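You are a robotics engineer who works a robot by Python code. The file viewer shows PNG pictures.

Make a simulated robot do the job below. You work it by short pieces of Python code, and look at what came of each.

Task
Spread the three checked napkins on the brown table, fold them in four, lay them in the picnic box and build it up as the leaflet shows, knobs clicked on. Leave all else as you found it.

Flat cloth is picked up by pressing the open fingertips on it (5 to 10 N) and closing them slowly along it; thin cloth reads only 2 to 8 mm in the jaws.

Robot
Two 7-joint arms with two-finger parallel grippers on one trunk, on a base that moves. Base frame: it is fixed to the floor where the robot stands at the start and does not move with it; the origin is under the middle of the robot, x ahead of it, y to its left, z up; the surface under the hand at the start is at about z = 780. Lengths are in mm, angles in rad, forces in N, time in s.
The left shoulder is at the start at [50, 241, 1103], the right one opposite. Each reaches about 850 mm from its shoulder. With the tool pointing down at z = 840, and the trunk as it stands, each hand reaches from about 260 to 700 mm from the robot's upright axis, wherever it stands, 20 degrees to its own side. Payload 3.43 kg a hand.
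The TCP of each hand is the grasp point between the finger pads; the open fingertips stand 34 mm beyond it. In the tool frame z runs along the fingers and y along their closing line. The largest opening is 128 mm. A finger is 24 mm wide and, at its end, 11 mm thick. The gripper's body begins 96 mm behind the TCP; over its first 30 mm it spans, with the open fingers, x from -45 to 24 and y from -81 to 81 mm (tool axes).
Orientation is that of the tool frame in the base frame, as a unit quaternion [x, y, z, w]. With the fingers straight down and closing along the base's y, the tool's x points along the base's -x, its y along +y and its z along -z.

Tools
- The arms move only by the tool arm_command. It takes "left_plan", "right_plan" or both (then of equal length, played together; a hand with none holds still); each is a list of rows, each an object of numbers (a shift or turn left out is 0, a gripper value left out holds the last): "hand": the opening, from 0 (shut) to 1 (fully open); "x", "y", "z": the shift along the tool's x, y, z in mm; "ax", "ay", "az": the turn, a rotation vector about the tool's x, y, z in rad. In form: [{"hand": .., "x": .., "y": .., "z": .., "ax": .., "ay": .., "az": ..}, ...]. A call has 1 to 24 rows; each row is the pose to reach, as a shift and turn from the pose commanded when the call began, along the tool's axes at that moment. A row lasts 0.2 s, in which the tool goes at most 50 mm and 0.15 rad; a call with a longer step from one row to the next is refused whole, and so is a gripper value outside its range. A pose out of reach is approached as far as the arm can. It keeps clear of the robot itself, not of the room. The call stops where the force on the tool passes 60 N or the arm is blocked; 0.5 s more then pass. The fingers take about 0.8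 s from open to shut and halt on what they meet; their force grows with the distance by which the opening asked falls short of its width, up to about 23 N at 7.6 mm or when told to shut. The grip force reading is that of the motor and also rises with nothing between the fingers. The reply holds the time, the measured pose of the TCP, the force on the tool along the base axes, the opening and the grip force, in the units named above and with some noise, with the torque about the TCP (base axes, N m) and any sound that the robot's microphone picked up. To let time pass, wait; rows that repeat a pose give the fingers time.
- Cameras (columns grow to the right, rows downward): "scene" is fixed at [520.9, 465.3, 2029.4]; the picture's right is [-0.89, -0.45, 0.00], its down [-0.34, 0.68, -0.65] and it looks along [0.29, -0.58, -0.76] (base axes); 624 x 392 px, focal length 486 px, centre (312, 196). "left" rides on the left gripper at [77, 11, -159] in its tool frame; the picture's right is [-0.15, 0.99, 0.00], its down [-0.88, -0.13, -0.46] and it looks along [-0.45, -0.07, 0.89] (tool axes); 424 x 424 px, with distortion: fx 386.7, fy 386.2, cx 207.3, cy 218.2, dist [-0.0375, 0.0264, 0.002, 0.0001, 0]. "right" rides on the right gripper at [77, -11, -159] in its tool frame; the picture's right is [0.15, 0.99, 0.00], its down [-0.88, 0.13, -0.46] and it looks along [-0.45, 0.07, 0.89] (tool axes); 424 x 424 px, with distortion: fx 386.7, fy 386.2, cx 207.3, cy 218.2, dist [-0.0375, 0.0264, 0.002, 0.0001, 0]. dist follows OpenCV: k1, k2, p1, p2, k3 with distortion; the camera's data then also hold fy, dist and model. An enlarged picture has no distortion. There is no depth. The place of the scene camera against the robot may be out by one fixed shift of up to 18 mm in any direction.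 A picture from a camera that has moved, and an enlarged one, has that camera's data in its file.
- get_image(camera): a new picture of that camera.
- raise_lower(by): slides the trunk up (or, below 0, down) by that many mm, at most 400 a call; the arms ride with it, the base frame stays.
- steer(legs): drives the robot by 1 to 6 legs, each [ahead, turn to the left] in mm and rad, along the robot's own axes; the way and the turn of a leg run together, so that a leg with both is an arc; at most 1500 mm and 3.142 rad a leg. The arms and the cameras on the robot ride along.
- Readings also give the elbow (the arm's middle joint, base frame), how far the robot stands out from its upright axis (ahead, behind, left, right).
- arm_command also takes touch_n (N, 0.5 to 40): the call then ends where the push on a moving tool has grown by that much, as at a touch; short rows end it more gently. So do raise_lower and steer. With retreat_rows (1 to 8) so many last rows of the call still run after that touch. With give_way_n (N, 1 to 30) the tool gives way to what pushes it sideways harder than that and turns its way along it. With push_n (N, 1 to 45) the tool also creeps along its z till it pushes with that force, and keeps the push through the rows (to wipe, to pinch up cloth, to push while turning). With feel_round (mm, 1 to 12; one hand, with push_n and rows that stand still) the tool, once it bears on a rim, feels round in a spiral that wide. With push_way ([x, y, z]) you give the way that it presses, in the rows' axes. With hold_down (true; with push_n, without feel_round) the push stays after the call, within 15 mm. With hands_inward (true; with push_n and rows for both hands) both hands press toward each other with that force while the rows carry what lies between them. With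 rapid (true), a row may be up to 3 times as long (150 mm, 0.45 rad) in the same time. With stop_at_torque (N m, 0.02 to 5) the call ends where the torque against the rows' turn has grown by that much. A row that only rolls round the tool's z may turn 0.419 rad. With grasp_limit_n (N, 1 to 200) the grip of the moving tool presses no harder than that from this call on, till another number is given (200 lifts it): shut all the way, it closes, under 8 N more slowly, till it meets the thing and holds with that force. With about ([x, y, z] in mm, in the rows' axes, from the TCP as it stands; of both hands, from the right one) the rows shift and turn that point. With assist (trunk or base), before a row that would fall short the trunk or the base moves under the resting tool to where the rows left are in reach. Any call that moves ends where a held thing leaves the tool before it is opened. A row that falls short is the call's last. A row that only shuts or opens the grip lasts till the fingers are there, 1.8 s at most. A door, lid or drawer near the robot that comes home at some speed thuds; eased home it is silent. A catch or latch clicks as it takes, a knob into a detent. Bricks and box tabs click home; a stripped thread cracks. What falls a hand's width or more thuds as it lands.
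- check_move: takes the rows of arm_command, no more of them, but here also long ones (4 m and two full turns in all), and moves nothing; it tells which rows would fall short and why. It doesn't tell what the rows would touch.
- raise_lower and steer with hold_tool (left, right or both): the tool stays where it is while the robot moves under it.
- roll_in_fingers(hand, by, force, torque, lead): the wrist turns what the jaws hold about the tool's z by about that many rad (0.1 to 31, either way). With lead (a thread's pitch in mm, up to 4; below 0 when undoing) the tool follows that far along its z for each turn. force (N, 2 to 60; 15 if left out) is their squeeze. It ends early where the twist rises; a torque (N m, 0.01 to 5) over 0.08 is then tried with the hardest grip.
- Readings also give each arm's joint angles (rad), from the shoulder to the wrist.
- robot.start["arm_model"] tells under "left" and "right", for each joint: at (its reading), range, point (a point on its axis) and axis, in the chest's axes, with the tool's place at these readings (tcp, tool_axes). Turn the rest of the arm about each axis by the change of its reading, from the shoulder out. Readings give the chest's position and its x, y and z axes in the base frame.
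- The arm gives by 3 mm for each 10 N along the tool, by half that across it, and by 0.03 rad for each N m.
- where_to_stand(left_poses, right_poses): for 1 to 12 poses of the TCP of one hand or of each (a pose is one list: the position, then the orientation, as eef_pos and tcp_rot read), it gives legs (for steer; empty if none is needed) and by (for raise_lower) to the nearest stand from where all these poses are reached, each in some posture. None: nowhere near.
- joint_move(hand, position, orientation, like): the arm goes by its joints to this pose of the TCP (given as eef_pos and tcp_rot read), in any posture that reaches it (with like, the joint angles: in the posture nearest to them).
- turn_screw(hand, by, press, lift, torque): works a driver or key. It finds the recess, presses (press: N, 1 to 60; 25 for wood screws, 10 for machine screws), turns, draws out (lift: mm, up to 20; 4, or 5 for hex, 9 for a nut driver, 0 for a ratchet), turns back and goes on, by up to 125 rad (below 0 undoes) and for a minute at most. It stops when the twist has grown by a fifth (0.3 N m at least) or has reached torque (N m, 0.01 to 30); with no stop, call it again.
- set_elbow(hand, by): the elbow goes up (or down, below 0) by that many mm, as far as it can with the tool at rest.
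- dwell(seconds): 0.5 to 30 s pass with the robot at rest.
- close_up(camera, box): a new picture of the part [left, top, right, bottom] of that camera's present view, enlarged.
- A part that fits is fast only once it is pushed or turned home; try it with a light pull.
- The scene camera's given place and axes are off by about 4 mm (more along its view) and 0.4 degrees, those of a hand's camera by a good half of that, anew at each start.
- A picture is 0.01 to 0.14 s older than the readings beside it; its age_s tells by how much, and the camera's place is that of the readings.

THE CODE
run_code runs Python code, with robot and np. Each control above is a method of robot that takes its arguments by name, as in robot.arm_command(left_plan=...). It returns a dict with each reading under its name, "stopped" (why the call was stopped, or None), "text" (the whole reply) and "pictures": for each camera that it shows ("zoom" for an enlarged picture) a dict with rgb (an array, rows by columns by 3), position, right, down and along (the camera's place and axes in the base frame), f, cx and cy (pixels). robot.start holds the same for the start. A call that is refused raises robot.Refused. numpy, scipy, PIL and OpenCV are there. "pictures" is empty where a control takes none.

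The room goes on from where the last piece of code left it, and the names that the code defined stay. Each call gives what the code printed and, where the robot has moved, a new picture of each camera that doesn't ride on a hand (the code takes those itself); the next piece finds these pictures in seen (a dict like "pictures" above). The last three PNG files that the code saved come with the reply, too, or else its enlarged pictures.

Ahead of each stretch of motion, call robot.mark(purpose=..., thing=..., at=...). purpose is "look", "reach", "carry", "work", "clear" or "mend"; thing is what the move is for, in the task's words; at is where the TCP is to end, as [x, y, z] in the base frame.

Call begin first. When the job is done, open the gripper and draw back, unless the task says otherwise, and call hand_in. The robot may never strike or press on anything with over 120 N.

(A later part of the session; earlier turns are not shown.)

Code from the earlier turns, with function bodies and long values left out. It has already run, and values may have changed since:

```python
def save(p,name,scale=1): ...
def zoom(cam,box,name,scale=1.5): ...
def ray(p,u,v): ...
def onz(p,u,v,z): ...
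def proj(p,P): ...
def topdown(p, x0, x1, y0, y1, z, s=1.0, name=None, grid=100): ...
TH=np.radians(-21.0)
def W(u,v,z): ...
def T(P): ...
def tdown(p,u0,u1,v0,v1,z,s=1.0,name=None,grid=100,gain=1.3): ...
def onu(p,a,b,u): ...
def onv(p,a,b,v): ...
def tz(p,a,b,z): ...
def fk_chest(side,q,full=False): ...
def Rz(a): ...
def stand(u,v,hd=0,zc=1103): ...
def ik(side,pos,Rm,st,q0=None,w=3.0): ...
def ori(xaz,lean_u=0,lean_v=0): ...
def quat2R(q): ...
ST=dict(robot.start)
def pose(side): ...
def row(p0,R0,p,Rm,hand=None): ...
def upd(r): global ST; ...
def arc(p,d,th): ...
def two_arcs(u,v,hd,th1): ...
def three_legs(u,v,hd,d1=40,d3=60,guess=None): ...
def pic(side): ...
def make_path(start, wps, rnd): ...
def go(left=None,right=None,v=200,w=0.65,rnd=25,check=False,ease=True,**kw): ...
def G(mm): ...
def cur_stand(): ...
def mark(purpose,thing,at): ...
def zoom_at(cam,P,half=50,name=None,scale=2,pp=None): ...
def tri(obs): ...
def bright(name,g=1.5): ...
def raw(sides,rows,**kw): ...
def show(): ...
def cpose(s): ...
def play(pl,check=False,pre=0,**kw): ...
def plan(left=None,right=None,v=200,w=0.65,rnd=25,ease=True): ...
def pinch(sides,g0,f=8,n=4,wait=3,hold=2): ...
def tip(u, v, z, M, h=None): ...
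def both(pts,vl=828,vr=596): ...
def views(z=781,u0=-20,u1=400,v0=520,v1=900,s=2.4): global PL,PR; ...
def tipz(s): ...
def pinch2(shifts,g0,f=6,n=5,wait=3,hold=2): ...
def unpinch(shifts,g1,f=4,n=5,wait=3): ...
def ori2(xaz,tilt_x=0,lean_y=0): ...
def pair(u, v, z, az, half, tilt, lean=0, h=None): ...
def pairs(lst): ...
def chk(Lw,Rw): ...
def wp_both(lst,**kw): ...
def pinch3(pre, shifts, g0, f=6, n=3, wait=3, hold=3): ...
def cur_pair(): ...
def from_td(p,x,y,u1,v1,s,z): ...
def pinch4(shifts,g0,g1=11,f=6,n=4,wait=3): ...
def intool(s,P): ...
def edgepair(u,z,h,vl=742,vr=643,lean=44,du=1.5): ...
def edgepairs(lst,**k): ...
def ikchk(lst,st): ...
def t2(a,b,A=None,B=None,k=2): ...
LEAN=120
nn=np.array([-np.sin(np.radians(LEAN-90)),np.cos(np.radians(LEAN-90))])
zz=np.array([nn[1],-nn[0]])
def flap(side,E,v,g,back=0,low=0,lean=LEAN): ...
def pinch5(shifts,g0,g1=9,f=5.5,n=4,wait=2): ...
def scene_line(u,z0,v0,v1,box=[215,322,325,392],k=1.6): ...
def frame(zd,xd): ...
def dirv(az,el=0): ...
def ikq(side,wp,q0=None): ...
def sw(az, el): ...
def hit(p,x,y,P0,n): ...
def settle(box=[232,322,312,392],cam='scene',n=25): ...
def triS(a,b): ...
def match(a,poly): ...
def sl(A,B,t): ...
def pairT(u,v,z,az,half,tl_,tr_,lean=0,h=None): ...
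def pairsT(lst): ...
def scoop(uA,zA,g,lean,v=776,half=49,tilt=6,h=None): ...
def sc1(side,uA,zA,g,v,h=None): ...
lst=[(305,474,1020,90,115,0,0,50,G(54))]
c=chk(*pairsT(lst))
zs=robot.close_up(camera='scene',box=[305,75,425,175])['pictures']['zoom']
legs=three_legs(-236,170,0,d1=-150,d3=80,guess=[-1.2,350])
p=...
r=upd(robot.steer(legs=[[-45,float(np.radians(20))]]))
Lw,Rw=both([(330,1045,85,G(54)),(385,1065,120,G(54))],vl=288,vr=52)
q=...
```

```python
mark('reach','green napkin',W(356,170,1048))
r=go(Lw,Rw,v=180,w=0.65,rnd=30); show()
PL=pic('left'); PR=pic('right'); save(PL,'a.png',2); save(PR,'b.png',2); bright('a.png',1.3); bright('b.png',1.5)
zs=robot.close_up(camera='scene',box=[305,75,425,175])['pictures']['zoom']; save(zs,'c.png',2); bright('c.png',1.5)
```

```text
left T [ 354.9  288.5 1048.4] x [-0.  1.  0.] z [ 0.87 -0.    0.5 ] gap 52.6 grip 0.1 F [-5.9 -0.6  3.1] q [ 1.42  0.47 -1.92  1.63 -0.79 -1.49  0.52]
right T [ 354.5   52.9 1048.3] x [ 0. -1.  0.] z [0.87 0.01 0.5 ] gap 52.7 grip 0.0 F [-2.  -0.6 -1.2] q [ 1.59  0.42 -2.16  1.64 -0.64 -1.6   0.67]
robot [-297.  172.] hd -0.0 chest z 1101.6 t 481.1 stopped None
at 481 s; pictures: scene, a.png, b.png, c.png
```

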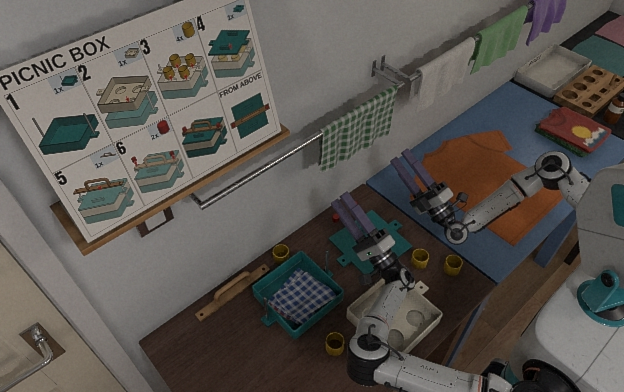

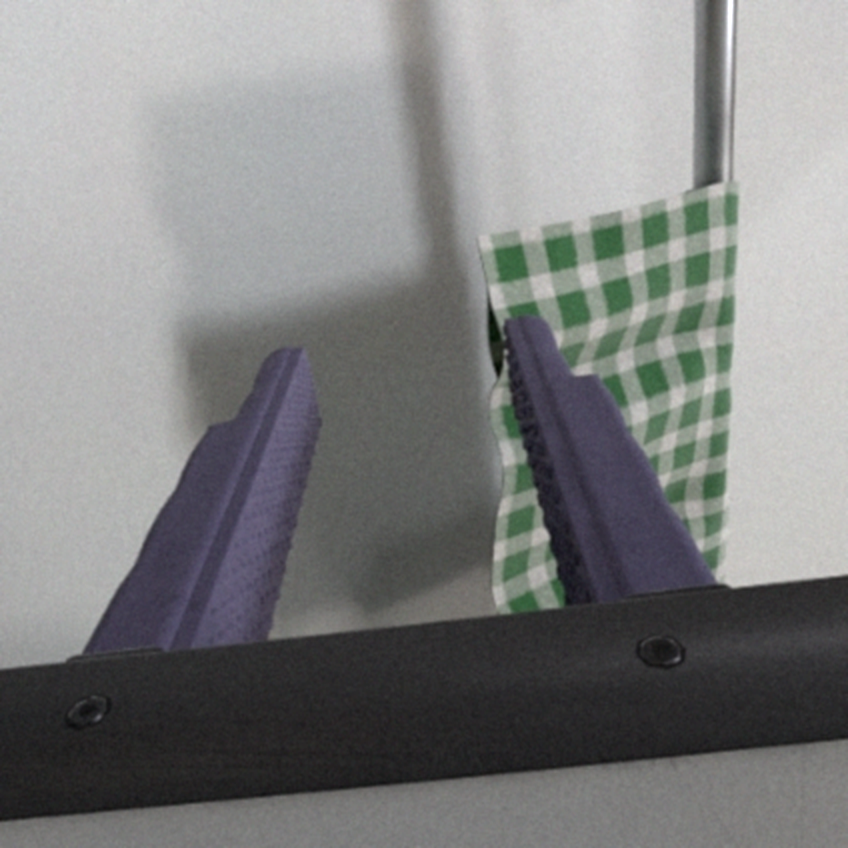

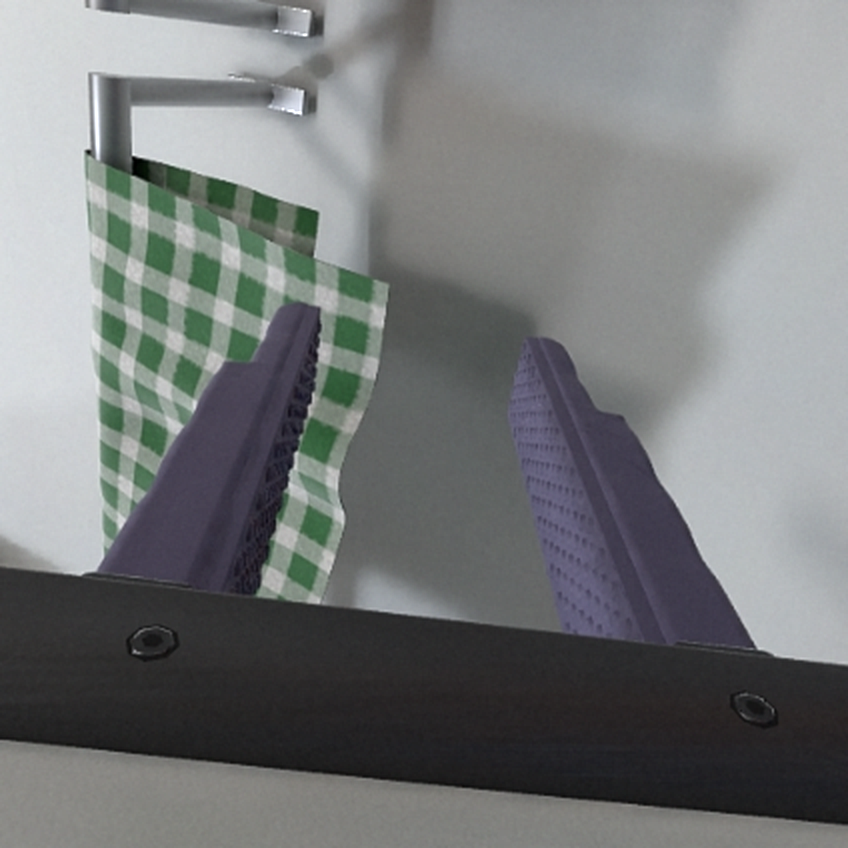

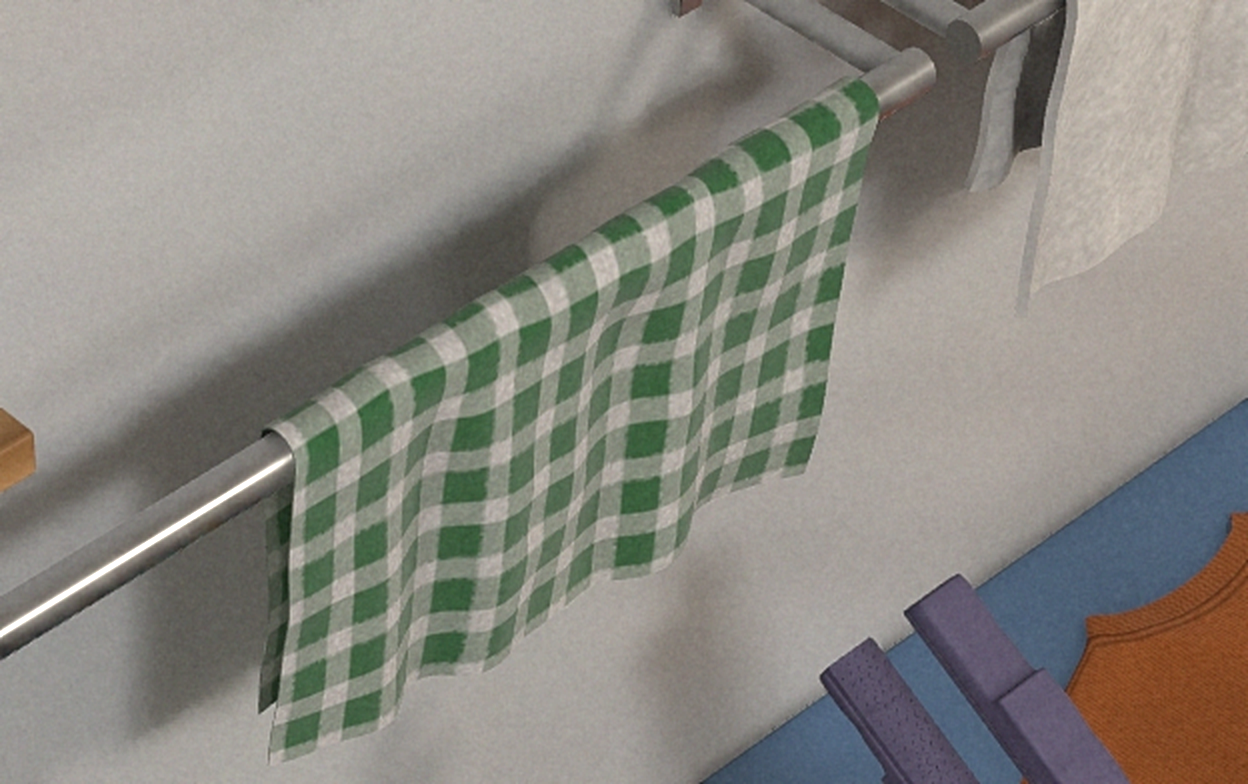

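```python
print('FL',tri([(PL,478/2,236/2),(zs,269/2,765/2)]))
print('FL2',tri([(PL,487/2,283/2),(zs,324/2,748/2)]))
print('FR',tri([(PR,390/2,284/2),(zs,803/2,474/2)]))
print('FR2',tri([(PR,384/2,328/2),(zs,765/2,481/2)]))
print('BR',[onu(PR,319/2,211/2,u_).round() for u_ in(450,460,470)])
print('BL scene',[onu(zs,259/2,713/2,u_).round() for u_ in(445,452,460)])
print('back edge L',[onu(PL,488/2,330/2,u_).round() for u_ in(450,460,470)])
print('rail R',tri([(PR,88/2,152/2),(zs,878/2,100/2)]),'rail L',tri([(PL,738/2,183/2),(zs,292/2,447/2)]))
za=zoom('left',[210,90,310,210],'a.png',1.8); bright('a.png',1.4)
```

```text
FL (array([ 440.91,  302.47, 1125.85]), [0.2, 0.2])
FL2 (array([ 435.6 ,  285.08, 1124.91]), [1.5, 1.5])
FR (array([ 433.01,   49.79, 1104.09]), [0.3, 0.3])
FR2 (array([ 437.22,   66.64, 1107.12]), [1.3, 1.3])
BR [array([ 450.,   37., 1148.]), array([ 460.,   40., 1155.]), array([ 470.,   42., 1162.])]
BL scene [array([ 445.,  304., 1148.]), array([ 452.,  297., 1138.]), array([ 460.,  290., 1127.])]
back edge L [array([ 450.,  263., 1131.]), array([ 460.,  259., 1138.]), array([ 470.,  255., 1144.])]
rail R (array([ 437.52,   35.34, 1257.68]), [0.4, 0.4]) rail L (array([ 441.47,  293.99, 1258.55]), [0.8, 0.8])
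at 481 s; pictures: a.png
```

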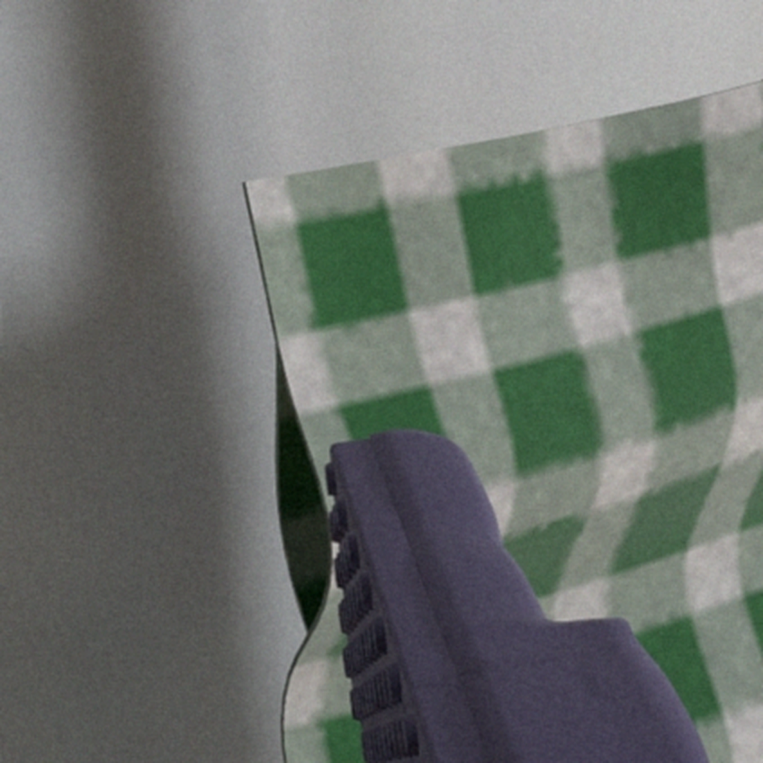

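```python
EL=(450,1131.5); ER=(453,1115.5)
seq=[(54,45,8),(54,4,7),(54,0,0)]
Lw=[flap('left',EL,289,*a) for a in seq]; Rw=[flap('right',ER,63.5,*a) for a in seq]
Lw2=[flap('left',EL,289,12,0,0),flap('left',EL,289,0,0,-2)]; Rw2=[flap('right',ER,63.5,12,0,0),flap('right',ER,63.5,0,0,-2)]
c=chk(Lw+Lw2,Rw+Rw2); print(c)
if 'every row' in c:
    mark('reach','green napkin',(Lw2[-1][0]+Rw2[-1][0])/2)
    r=go(Lw,Rw,v=[120,70,35],rnd=6); show()
    za=zoom('left',[130,80,310,260],'a.png',1.8); bright('a.png',1.4)
    zb=zoom('right',[110,80,290,260],'b.png',1.8); bright('b.png',1.6)
    zs=robot.close_up(camera='scene',box=[305,130,365,190])['pictures']['zoom']; save(zs,'c.png',1.6); bright('c.png',1.5)
```

```text
every row is in reach
left T [ 407.3  289.3 1137.9] x [-0.  1. -0.] z [0.86 0.   0.5 ] gap 52.6 grip 0.0 F [-5.8 -2.3  2. ] q [ 1.56  0.45 -1.82  1.51 -0.66 -1.29  0.5 ]
right T [ 410.9   62.3 1122.2] x [-0. -1.  0.] z [ 0.87 -0.    0.5 ] gap 52.7 grip 0.0 F [-3.2 -2.8 -1.9] q [ 1.69  0.37 -2.07  1.48 -0.54 -1.39  0.64]
robot [-297.  172.] hd -0.0 chest z 1102.2 t 483.5 stopped None
at 484 s; pictures: scene, a.png, b.png, c.png
```

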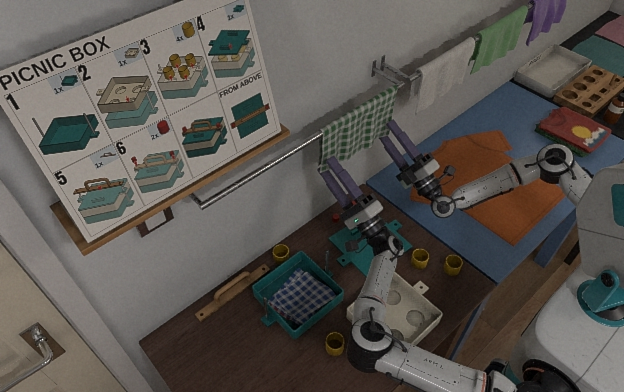

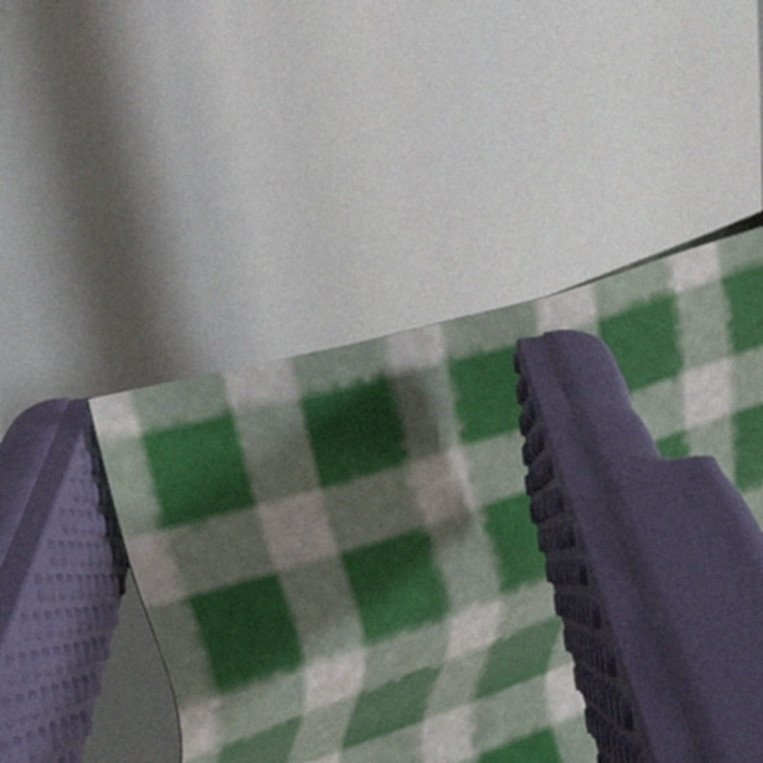

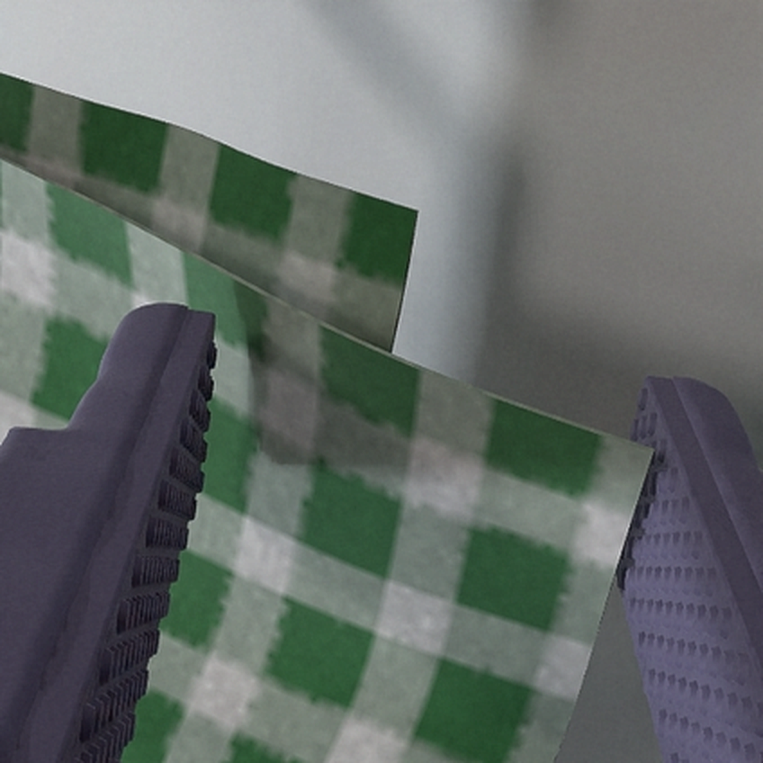

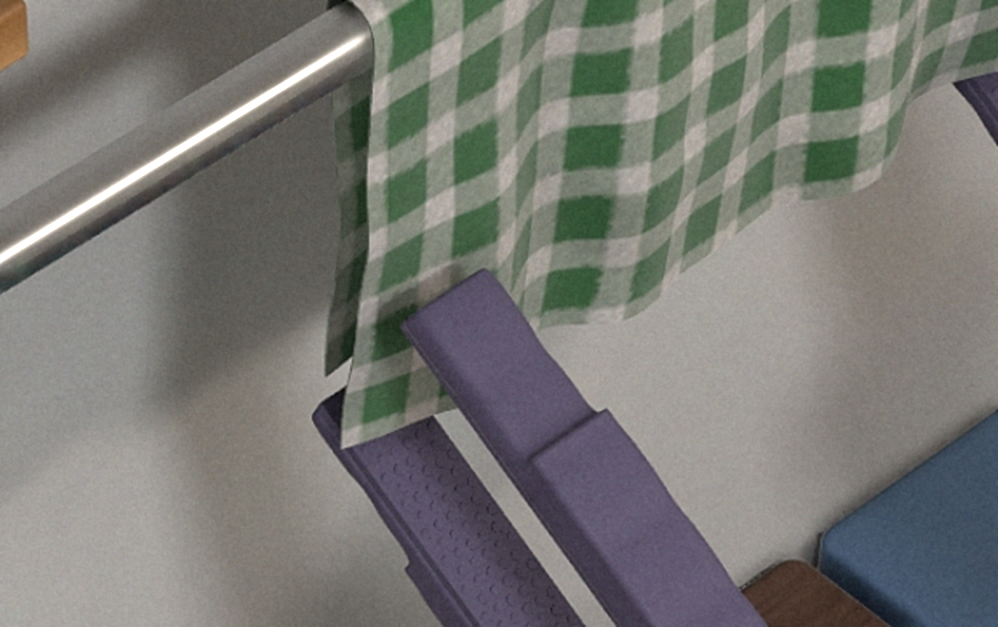

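```python
r=go(Lw2,Rw2,v=[30,15],rnd=2)
r=raw(['left','right'],[{'hand':0.}]) if max(ST['left_finger_gap'],ST['right_finger_gap'])>2.6 else r
show()
za=zoom('left',[130,80,310,260],'a.png',1.5); bright('a.png',1.4)
zb=zoom('right',[110,80,290,260],'b.png',1.5); bright('b.png',1.6)
zs=robot.close_up(camera='scene',box=[305,80,425,190])['pictures']['zoom']; save(zs,'c.png',1.8); bright('c.png',1.5)
```

```text
left T [ 419.1  288.9 1116.3] x [-0.  1. -0.] z [0.86 0.   0.5 ] gap 1.8 grip 22.7 F [-5.8 -2.2  2.4] q [ 1.52  0.42 -1.83  1.43 -0.7  -1.27  0.54]
right T [ 422.    64.2 1099.4] x [-0. -1. -0.] z [ 0.86 -0.    0.5 ] gap 1.8 grip 22.7 F [-3.1 -1.9 -1.1] q [ 1.65  0.33 -2.1   1.39 -0.56 -1.39  0.7 ]
robot [-297.  172.] hd -0.0 chest z 1101.7 t 486.0 stopped None
at 486 s; pictures: scene, a.png, b.png, c.png
```

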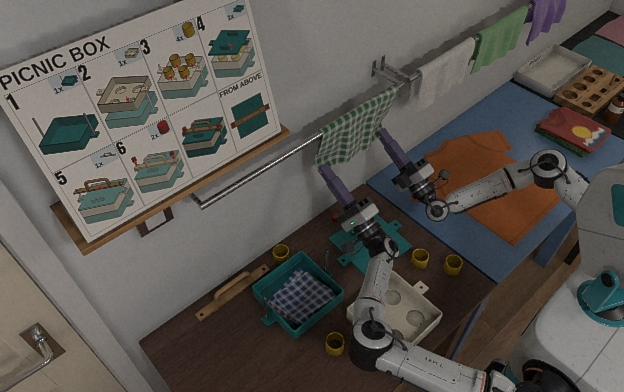

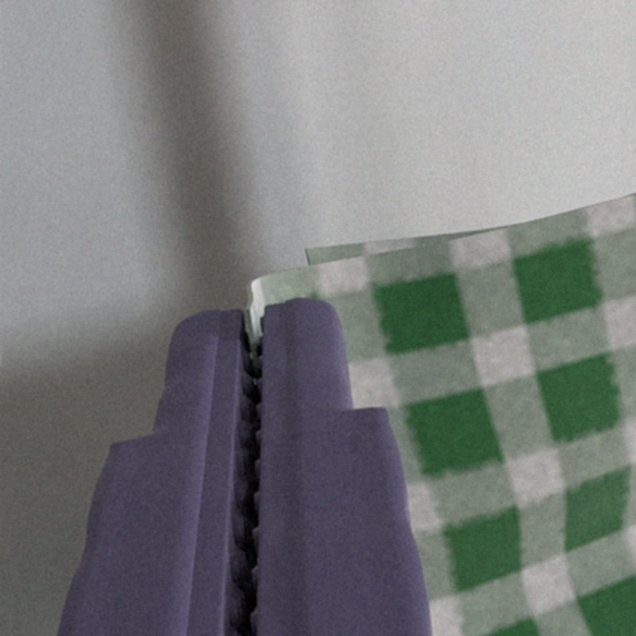

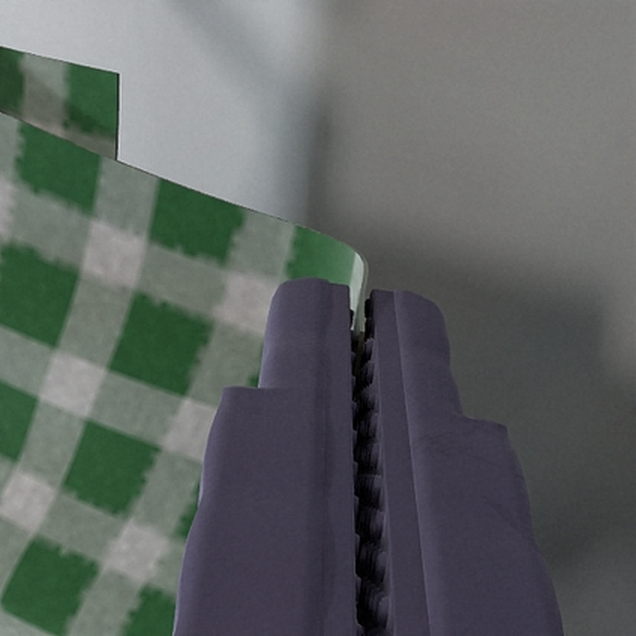

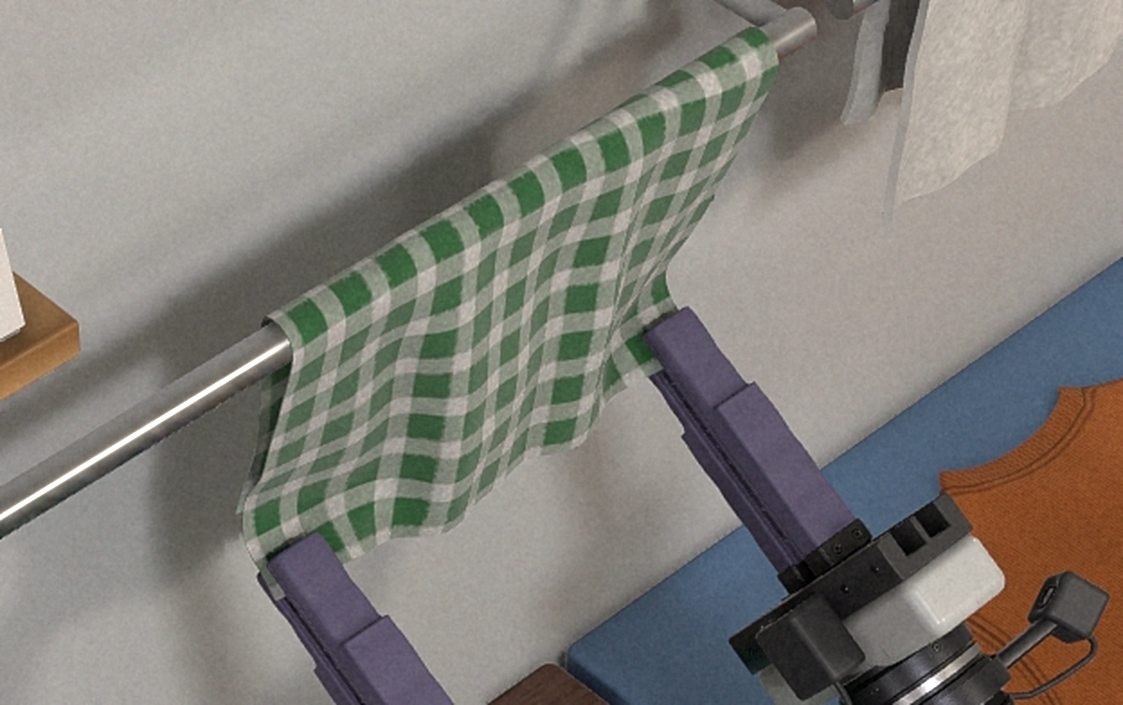

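```python
Lw=[tip(425,291,1150,ori(90,110),0),tip(360,295,1180,ori(90,90),0),tip(265,296,1190,ori(90,66),0)]
Rw=[tip(425,62,1140,ori(-90,110),0),tip(360,59,1178,ori(-90,90),0),tip(265,57,1190,ori(-90,66),0)]
c=chk(Lw,Rw); print(c)
if 'every row' in c:
    mark('carry','green napkin',W(130,176,1204))
    r=go(Lw,Rw,v=[90,140,150],w=0.55,rnd=20); show()
    if not r['stopped']:
        r=upd(robot.steer(legs=[[-100,0]])); print(r['stopped']); show()
    zs=robot.close_up(camera='scene',box=[300,70,520,290])['pictures']['zoom']; save(zs,'c.png',1.8); bright('c.png',1.5)
    PL=pic('left'); PR=pic('right'); save(PL,'a.png',1.5); save(PR,'b.png',1.5); bright('a.png',1.3); bright('b.png',1.5)
```

```text
every row is in reach
left T [ 234.9  296.1 1204. ] x [0.01 1.   0.  ] z [ 0.91 -0.01 -0.41] gap 1.8 grip 23.3 F [-3.5 -1.4  2.5] q [ 2.06  0.65 -1.4   2.06  1.01 -1.59 -0.23]
right T [ 234.2   57.1 1204.4] x [ 0. -1. -0.] z [ 0.91  0.   -0.41] gap 1.8 grip 22.5 F [-2.3 -1.8 -1.5] q [ 2.3   0.64 -1.66  2.05  1.11 -1.44 -0.11]
robot [-297.  172.] hd -0.0 chest z 1102.4 t 488.7 stopped None
None
left T [ 136.1  296.  1203.8] x [0.01 1.   0.  ] z [ 0.91 -0.01 -0.41] gap 1.8 grip 23.2 F [-2.9 -2.7  1.3] q [ 2.06  0.65 -1.4   2.06  1.   -1.59 -0.22]
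right T [ 135.8   56.6 1204.8] x [ 0. -1. -0.] z [ 0.91  0.   -0.41] gap 1.8 grip 22.9 F [-2.7 -1.  -2.3] q [ 2.3   0.64 -1.66  2.05  1.12 -1.44 -0.12]
robot [-393.  172.] hd -0.1 chest z 1102.4 t 490.3 stopped None
at 492 s; pictures: scene, c.png, a.png, b.png
```

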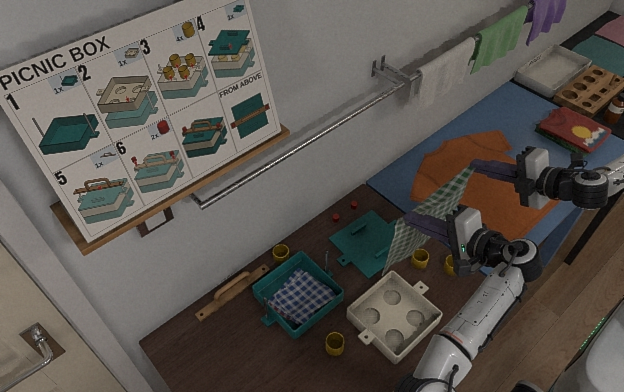

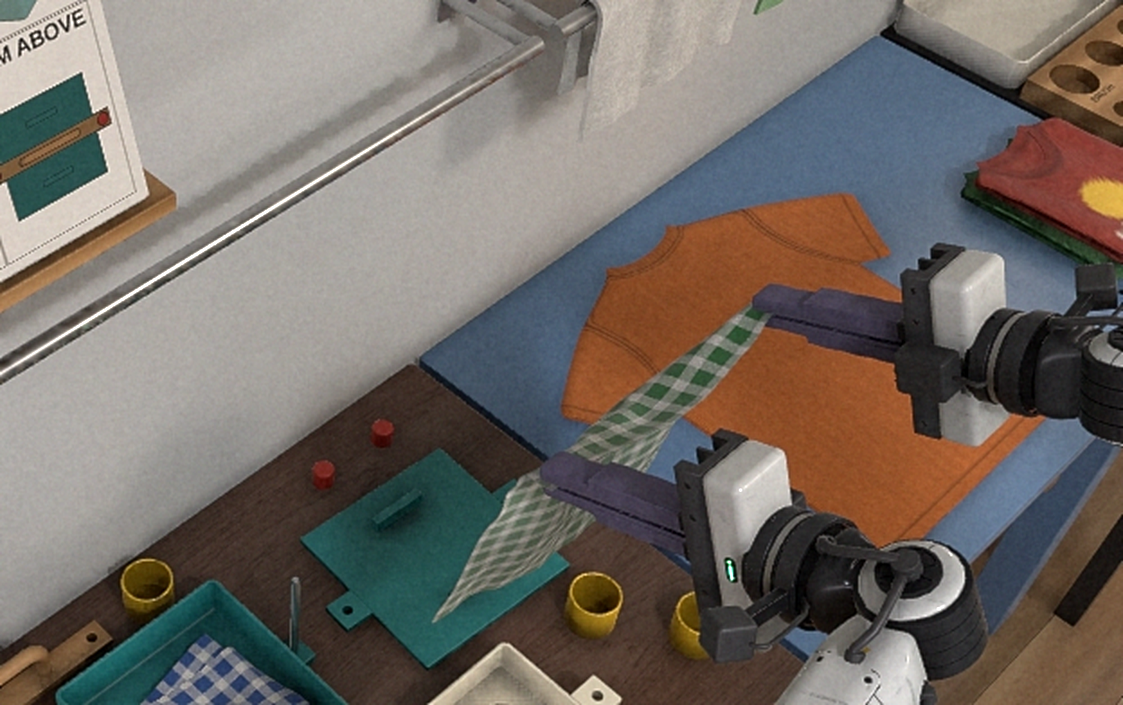

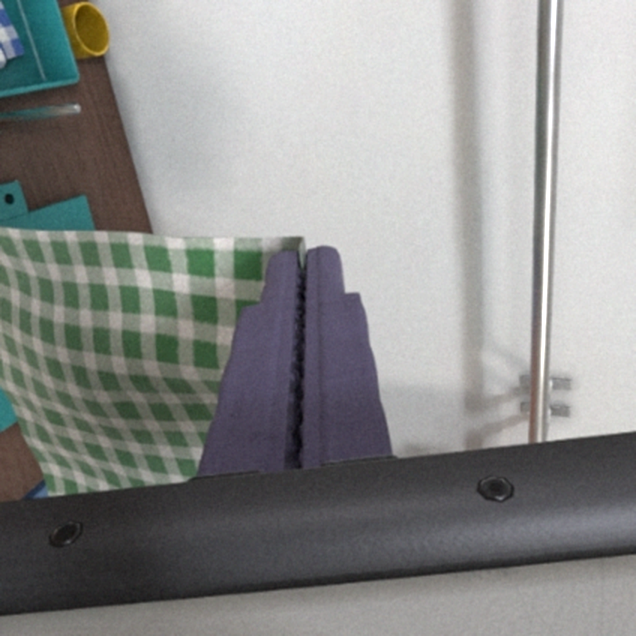

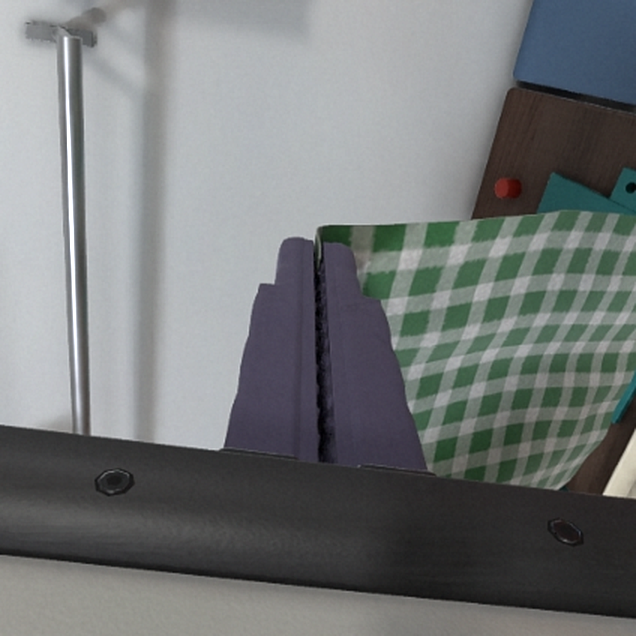

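```python
legs=three_legs(-402,705,0,d1=-20,d3=10,guess=[1.5,540]); print(legs)
mark('carry','green napkin',W(130,709,1204))
r=upd(robot.steer(legs=legs)); print(r['stopped']); show()
lst=[(250,722,1130,90,121.5,0,55,0),(355,722,1068,90,122,0,45,0),(270,722,1008,90,122,0,40,0),(100,722,836,90,122,0,36,0),(44,722,794,90,122,0,35,0)]
print(chk(*pairs(lst)))
PL=pic('left'); PR=pic('right'); save(PL,'a.png',1.5); save(PR,'b.png',1.5); bright('a.png',1.3); bright('b.png',1.5)
```

```text
[[-20.0, 1.5782629796474295], [539.041152418683, 0.0], [10.0, -1.5757821225662387]]
None
left T [ 130.3  820.6 1203.8] x [0.01 1.   0.  ] z [ 0.91 -0.01 -0.41] gap 1.8 grip 22.9 F [-5.  -1.9  1.8] q [ 2.06  0.65 -1.4   2.06  1.   -1.59 -0.22]
right T [ 128.5  581.1 1205. ] x [-0.01 -1.    0.  ] z [ 0.91 -0.01 -0.41] gap 1.8 grip 22.8 F [-2.2 -2.3 -2.5] q [ 2.3   0.64 -1.66  2.04  1.12 -1.44 -0.12]
robot [-399.  706.] hd -0.5 chest z 1102.4 t 502.5 stopped None
every row is in reach
at 503 s; pictures: scene, a.png, b.png
```

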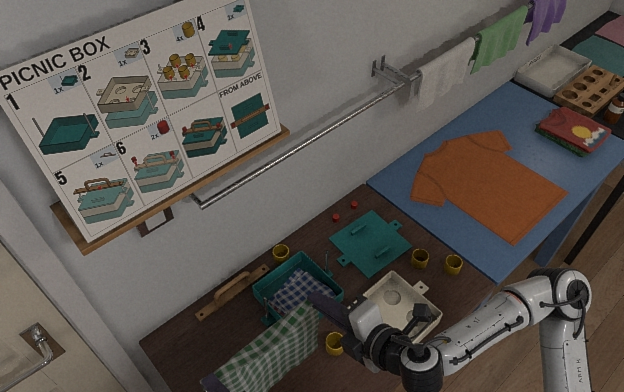

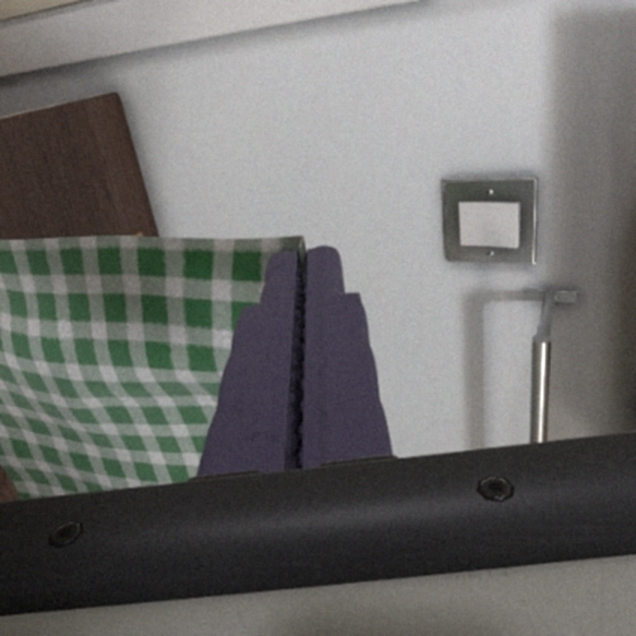

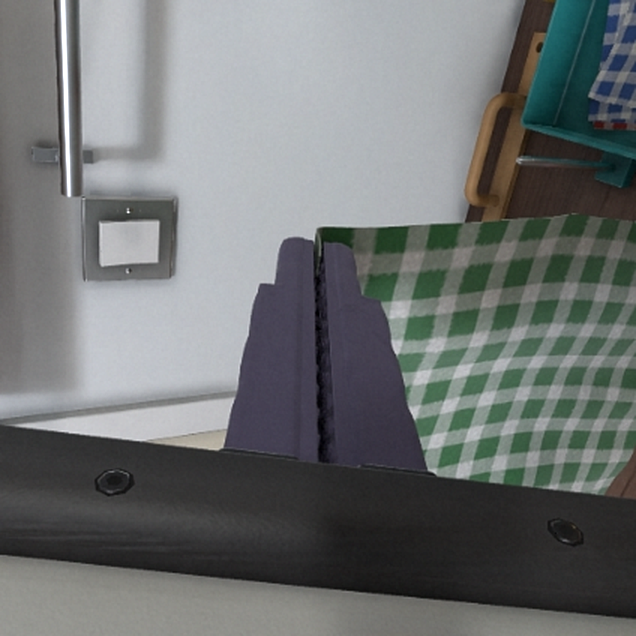

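```python
lst=[(260,724,1135,90,121,0,58,0),(378,724,1072,90,122,0,52,0),(345,724,1038,90,122,0,48,0),(250,723,985,90,122,0,41,0),(100,722,836,90,122,0,36,0),(42,722,794,90,122,0,35,0)]
c=chk(*pairs(lst)); print(c)
if 'every row' in c:
    mark('carry','green napkin',W(23,722,822))
    r=wp_both(lst,v=[150,130,100,150,170,110],rnd=20); show()
    views(u0=-20,u1=400,v0=520,v1=900,s=2.0)
```

```text
every row is in reach
left T [ 21.8 842.9 824.3] x [ 0.    1.   -0.01] z [ 0.57 -0.01 -0.82] gap 1.8 grip 22.9 F [-0.4 -2.6  1.5] q [ 1.43  0.76 -1.78  2.37  0.67 -1.49  0.14]
right T [ 21.  599.7 822.4] x [-0.   -1.    0.01] z [ 0.57 -0.01 -0.82] gap 1.8 grip 23.4 F [-0.4 -0.9 -2.2] q [ 1.66  0.51 -2.    2.29  0.77 -1.42  0.37]
robot [-399.  706.] hd -0.7 chest z 1102.2 t 509.5 stopped None
at 509 s; pictures: scene, a.png, b.png
```

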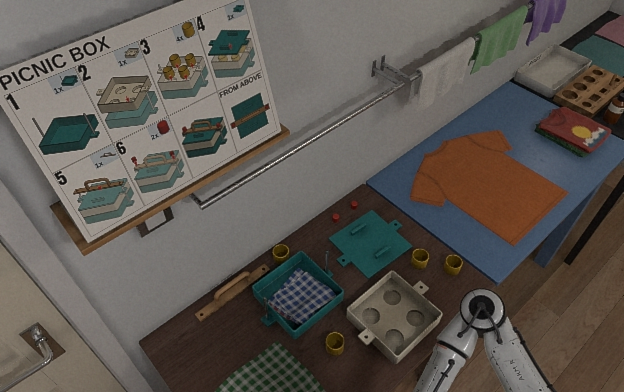

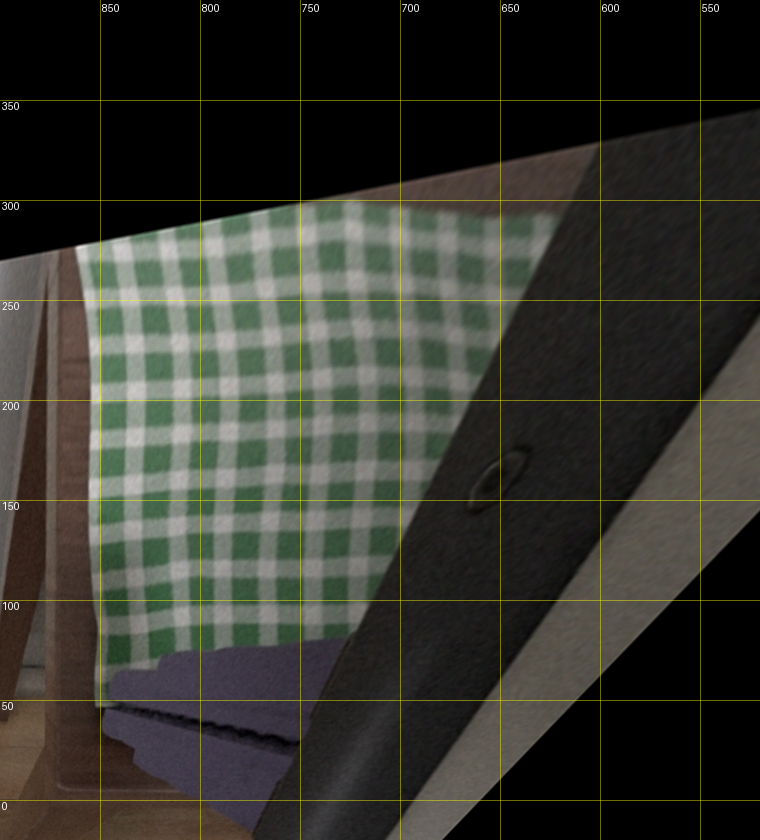

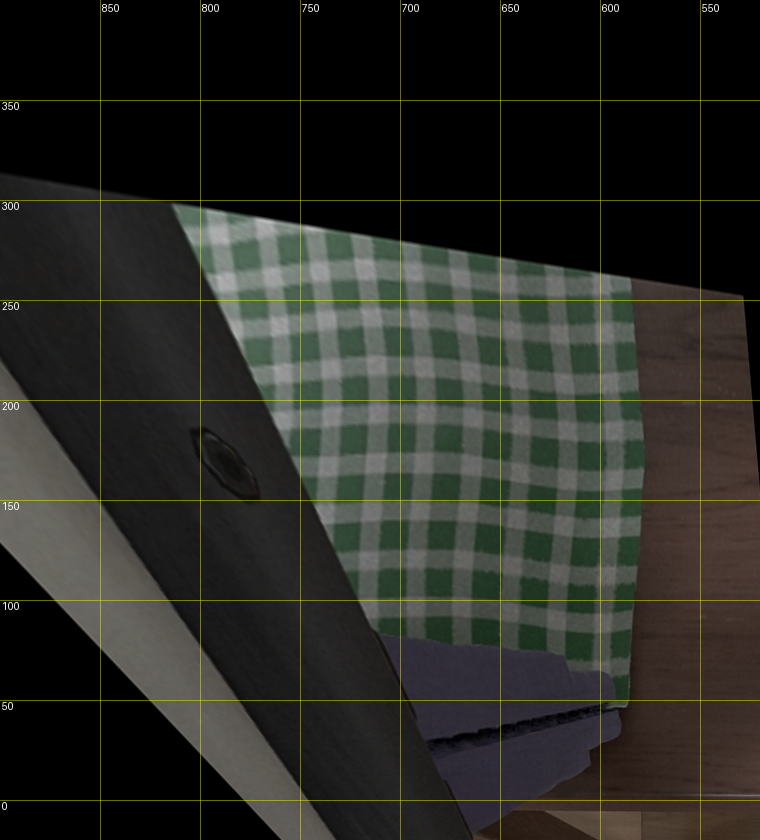

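```python
mark('clear','green napkin',W(160,719,975))
r=wp_both([(39,722,797,90,122,0,35,G(20)),(22,722,812,90,122,0,35,G(32)),(20,722,845,90,122,0,18,G(44)),(160,719,940,90,123.5,0,0,G(44))],v=[40,90,160,220],rnd=15)
show(); views()
```

```text
left T [160.3 842.6 973.8] x [0. 1. 0.] z [-0.01  0.   -1.  ] gap 43.7 grip 0.1 F [ 0.9 -0.8  0. ] q [ 1.74  0.39 -1.49  1.18  1.66 -1.77 -0.77]
right T [160.1 595.9 973.9] x [ 0. -1. -0.] z [-0.  0. -1.] gap 44.2 grip 0.0 F [0.2 0.6 0.3] q [ 1.83  0.29 -1.66  1.12  1.81 -1.66 -0.75]
robot [-399.  706.] hd -0.5 chest z 1101.6 t 512.0 stopped None
at 512 s; pictures: scene, a.png, b.png
```

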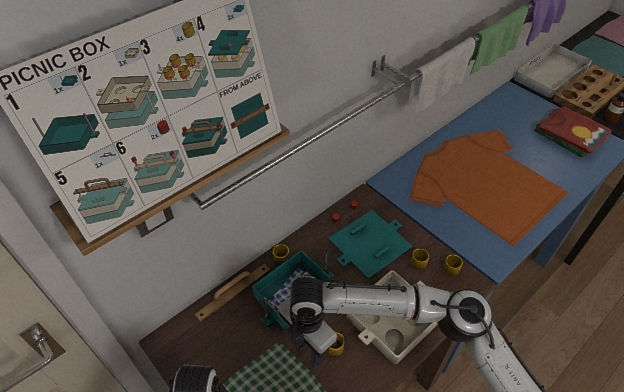

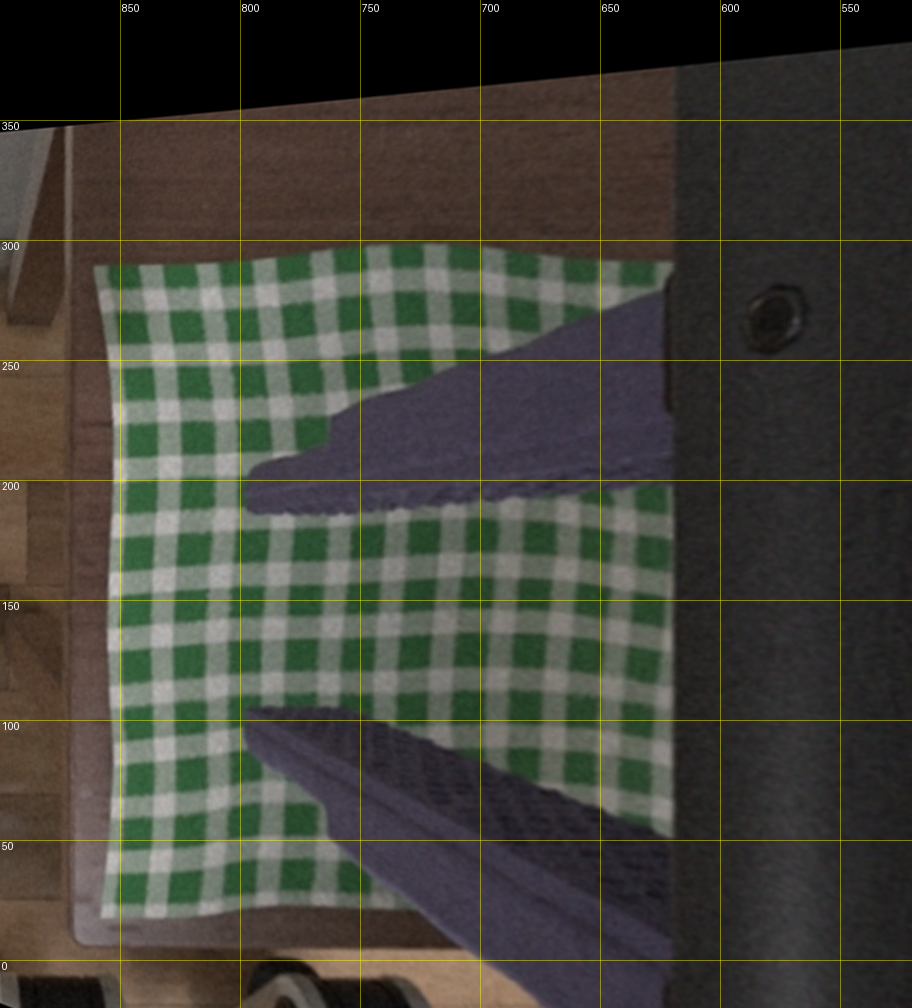

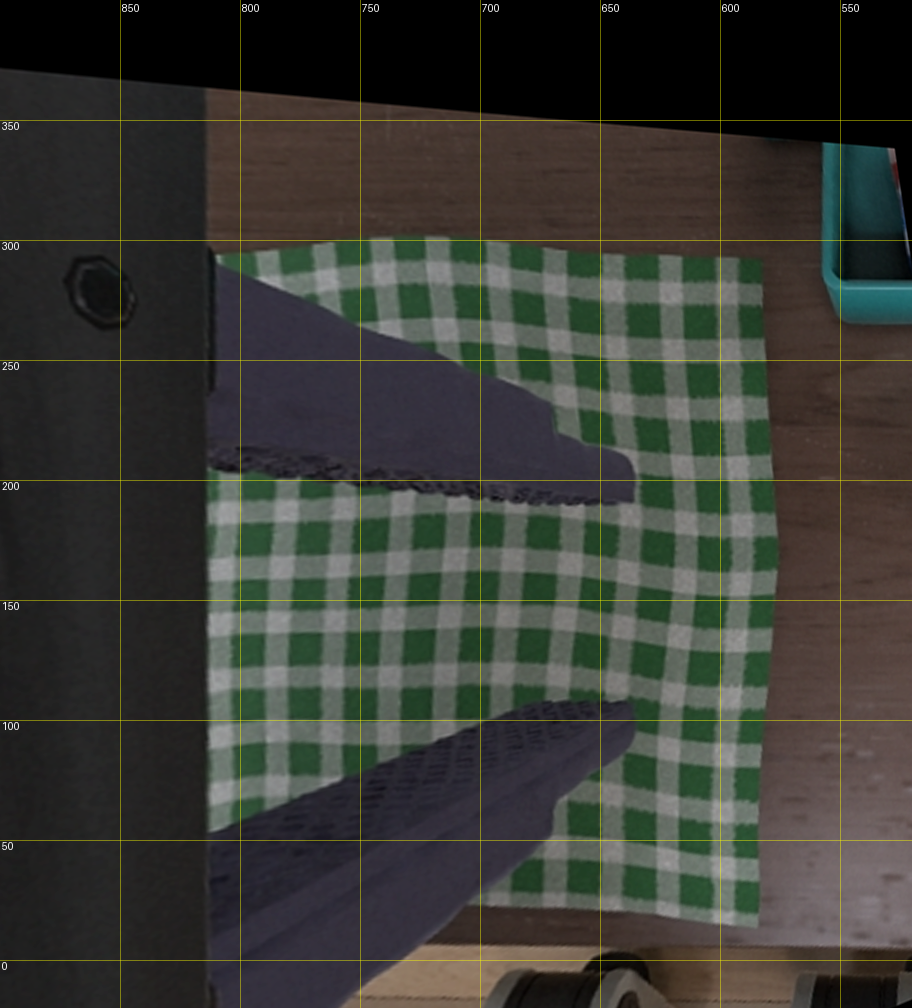

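```python
mark('reach','green napkin',W(161,723,817))
r=upd(robot.steer(legs=[[118,0]])); print(r['stopped']); show()
lst=[(215,722,925,135,126,0,0,G(44)),(161,722.7,860,180,126,0,0,G(44))]
print(chk(*pairs(lst+[(161,722.7,784,180,126,0,0,G(44)),(161,722.7,925,180,129,0,0,0)])))
```

```text
None
left T [281.3 841.8 973.4] x [0. 1. 0.] z [-0.01  0.   -1.  ] gap 43.7 grip 0.0 F [ 1.8 -1.   0.3] q [ 1.74  0.39 -1.49  1.18  1.66 -1.77 -0.77]
right T [281.  594.9 974.1] x [ 0. -1. -0.] z [-0.  0. -1.] gap 44.2 grip 0.1 F [-0.7 -0.1  0.1] q [ 1.83  0.29 -1.66  1.12  1.81 -1.66 -0.75]
robot [-276.  698.] hd -0.3 chest z 1101.6 t 513.5 stopped None
every row is in reach
at 514 s; pictures: scene
```

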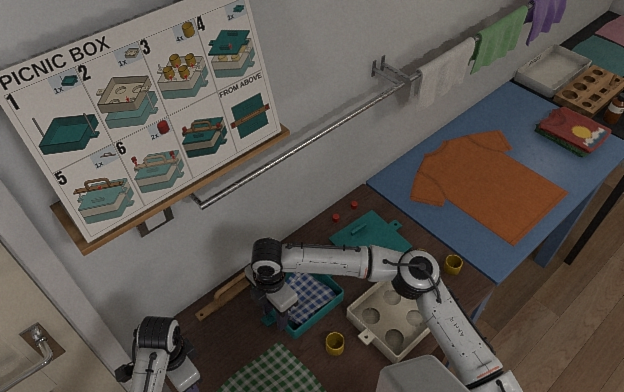

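```python
lst=[(215,724,930,135,126,0,0,G(44)),(161,722.7,900,180,126,0,0,G(44))]
r=wp_both(lst,v=200,w=0.68,rnd=25); show()
views(u0=-20,u1=340,v0=550,v1=890,s=2.5)
```

```text
left T [ 35.3 722.9 933.9] x [-1. -0. -0.] z [ 0. -0. -1.] gap 43.7 grip 0.1 F [-1.  -0.4  0.6] q [ 1.79  0.33 -1.54  2.07  1.8  -1.56  1.74]
right T [287.4 722.7 934.1] x [1. 0. 0.] z [ 0.  0. -1.] gap 44.2 grip 0.2 F [-0.5 -0.6  0.7] q [ 1.71 -0.11 -1.6   0.74  1.7  -1.65 -2.29]
robot [-276.  703.] hd -0.3 chest z 1101.8 t 516.9 stopped None
at 517 s; pictures: scene, a.png, b.png
```

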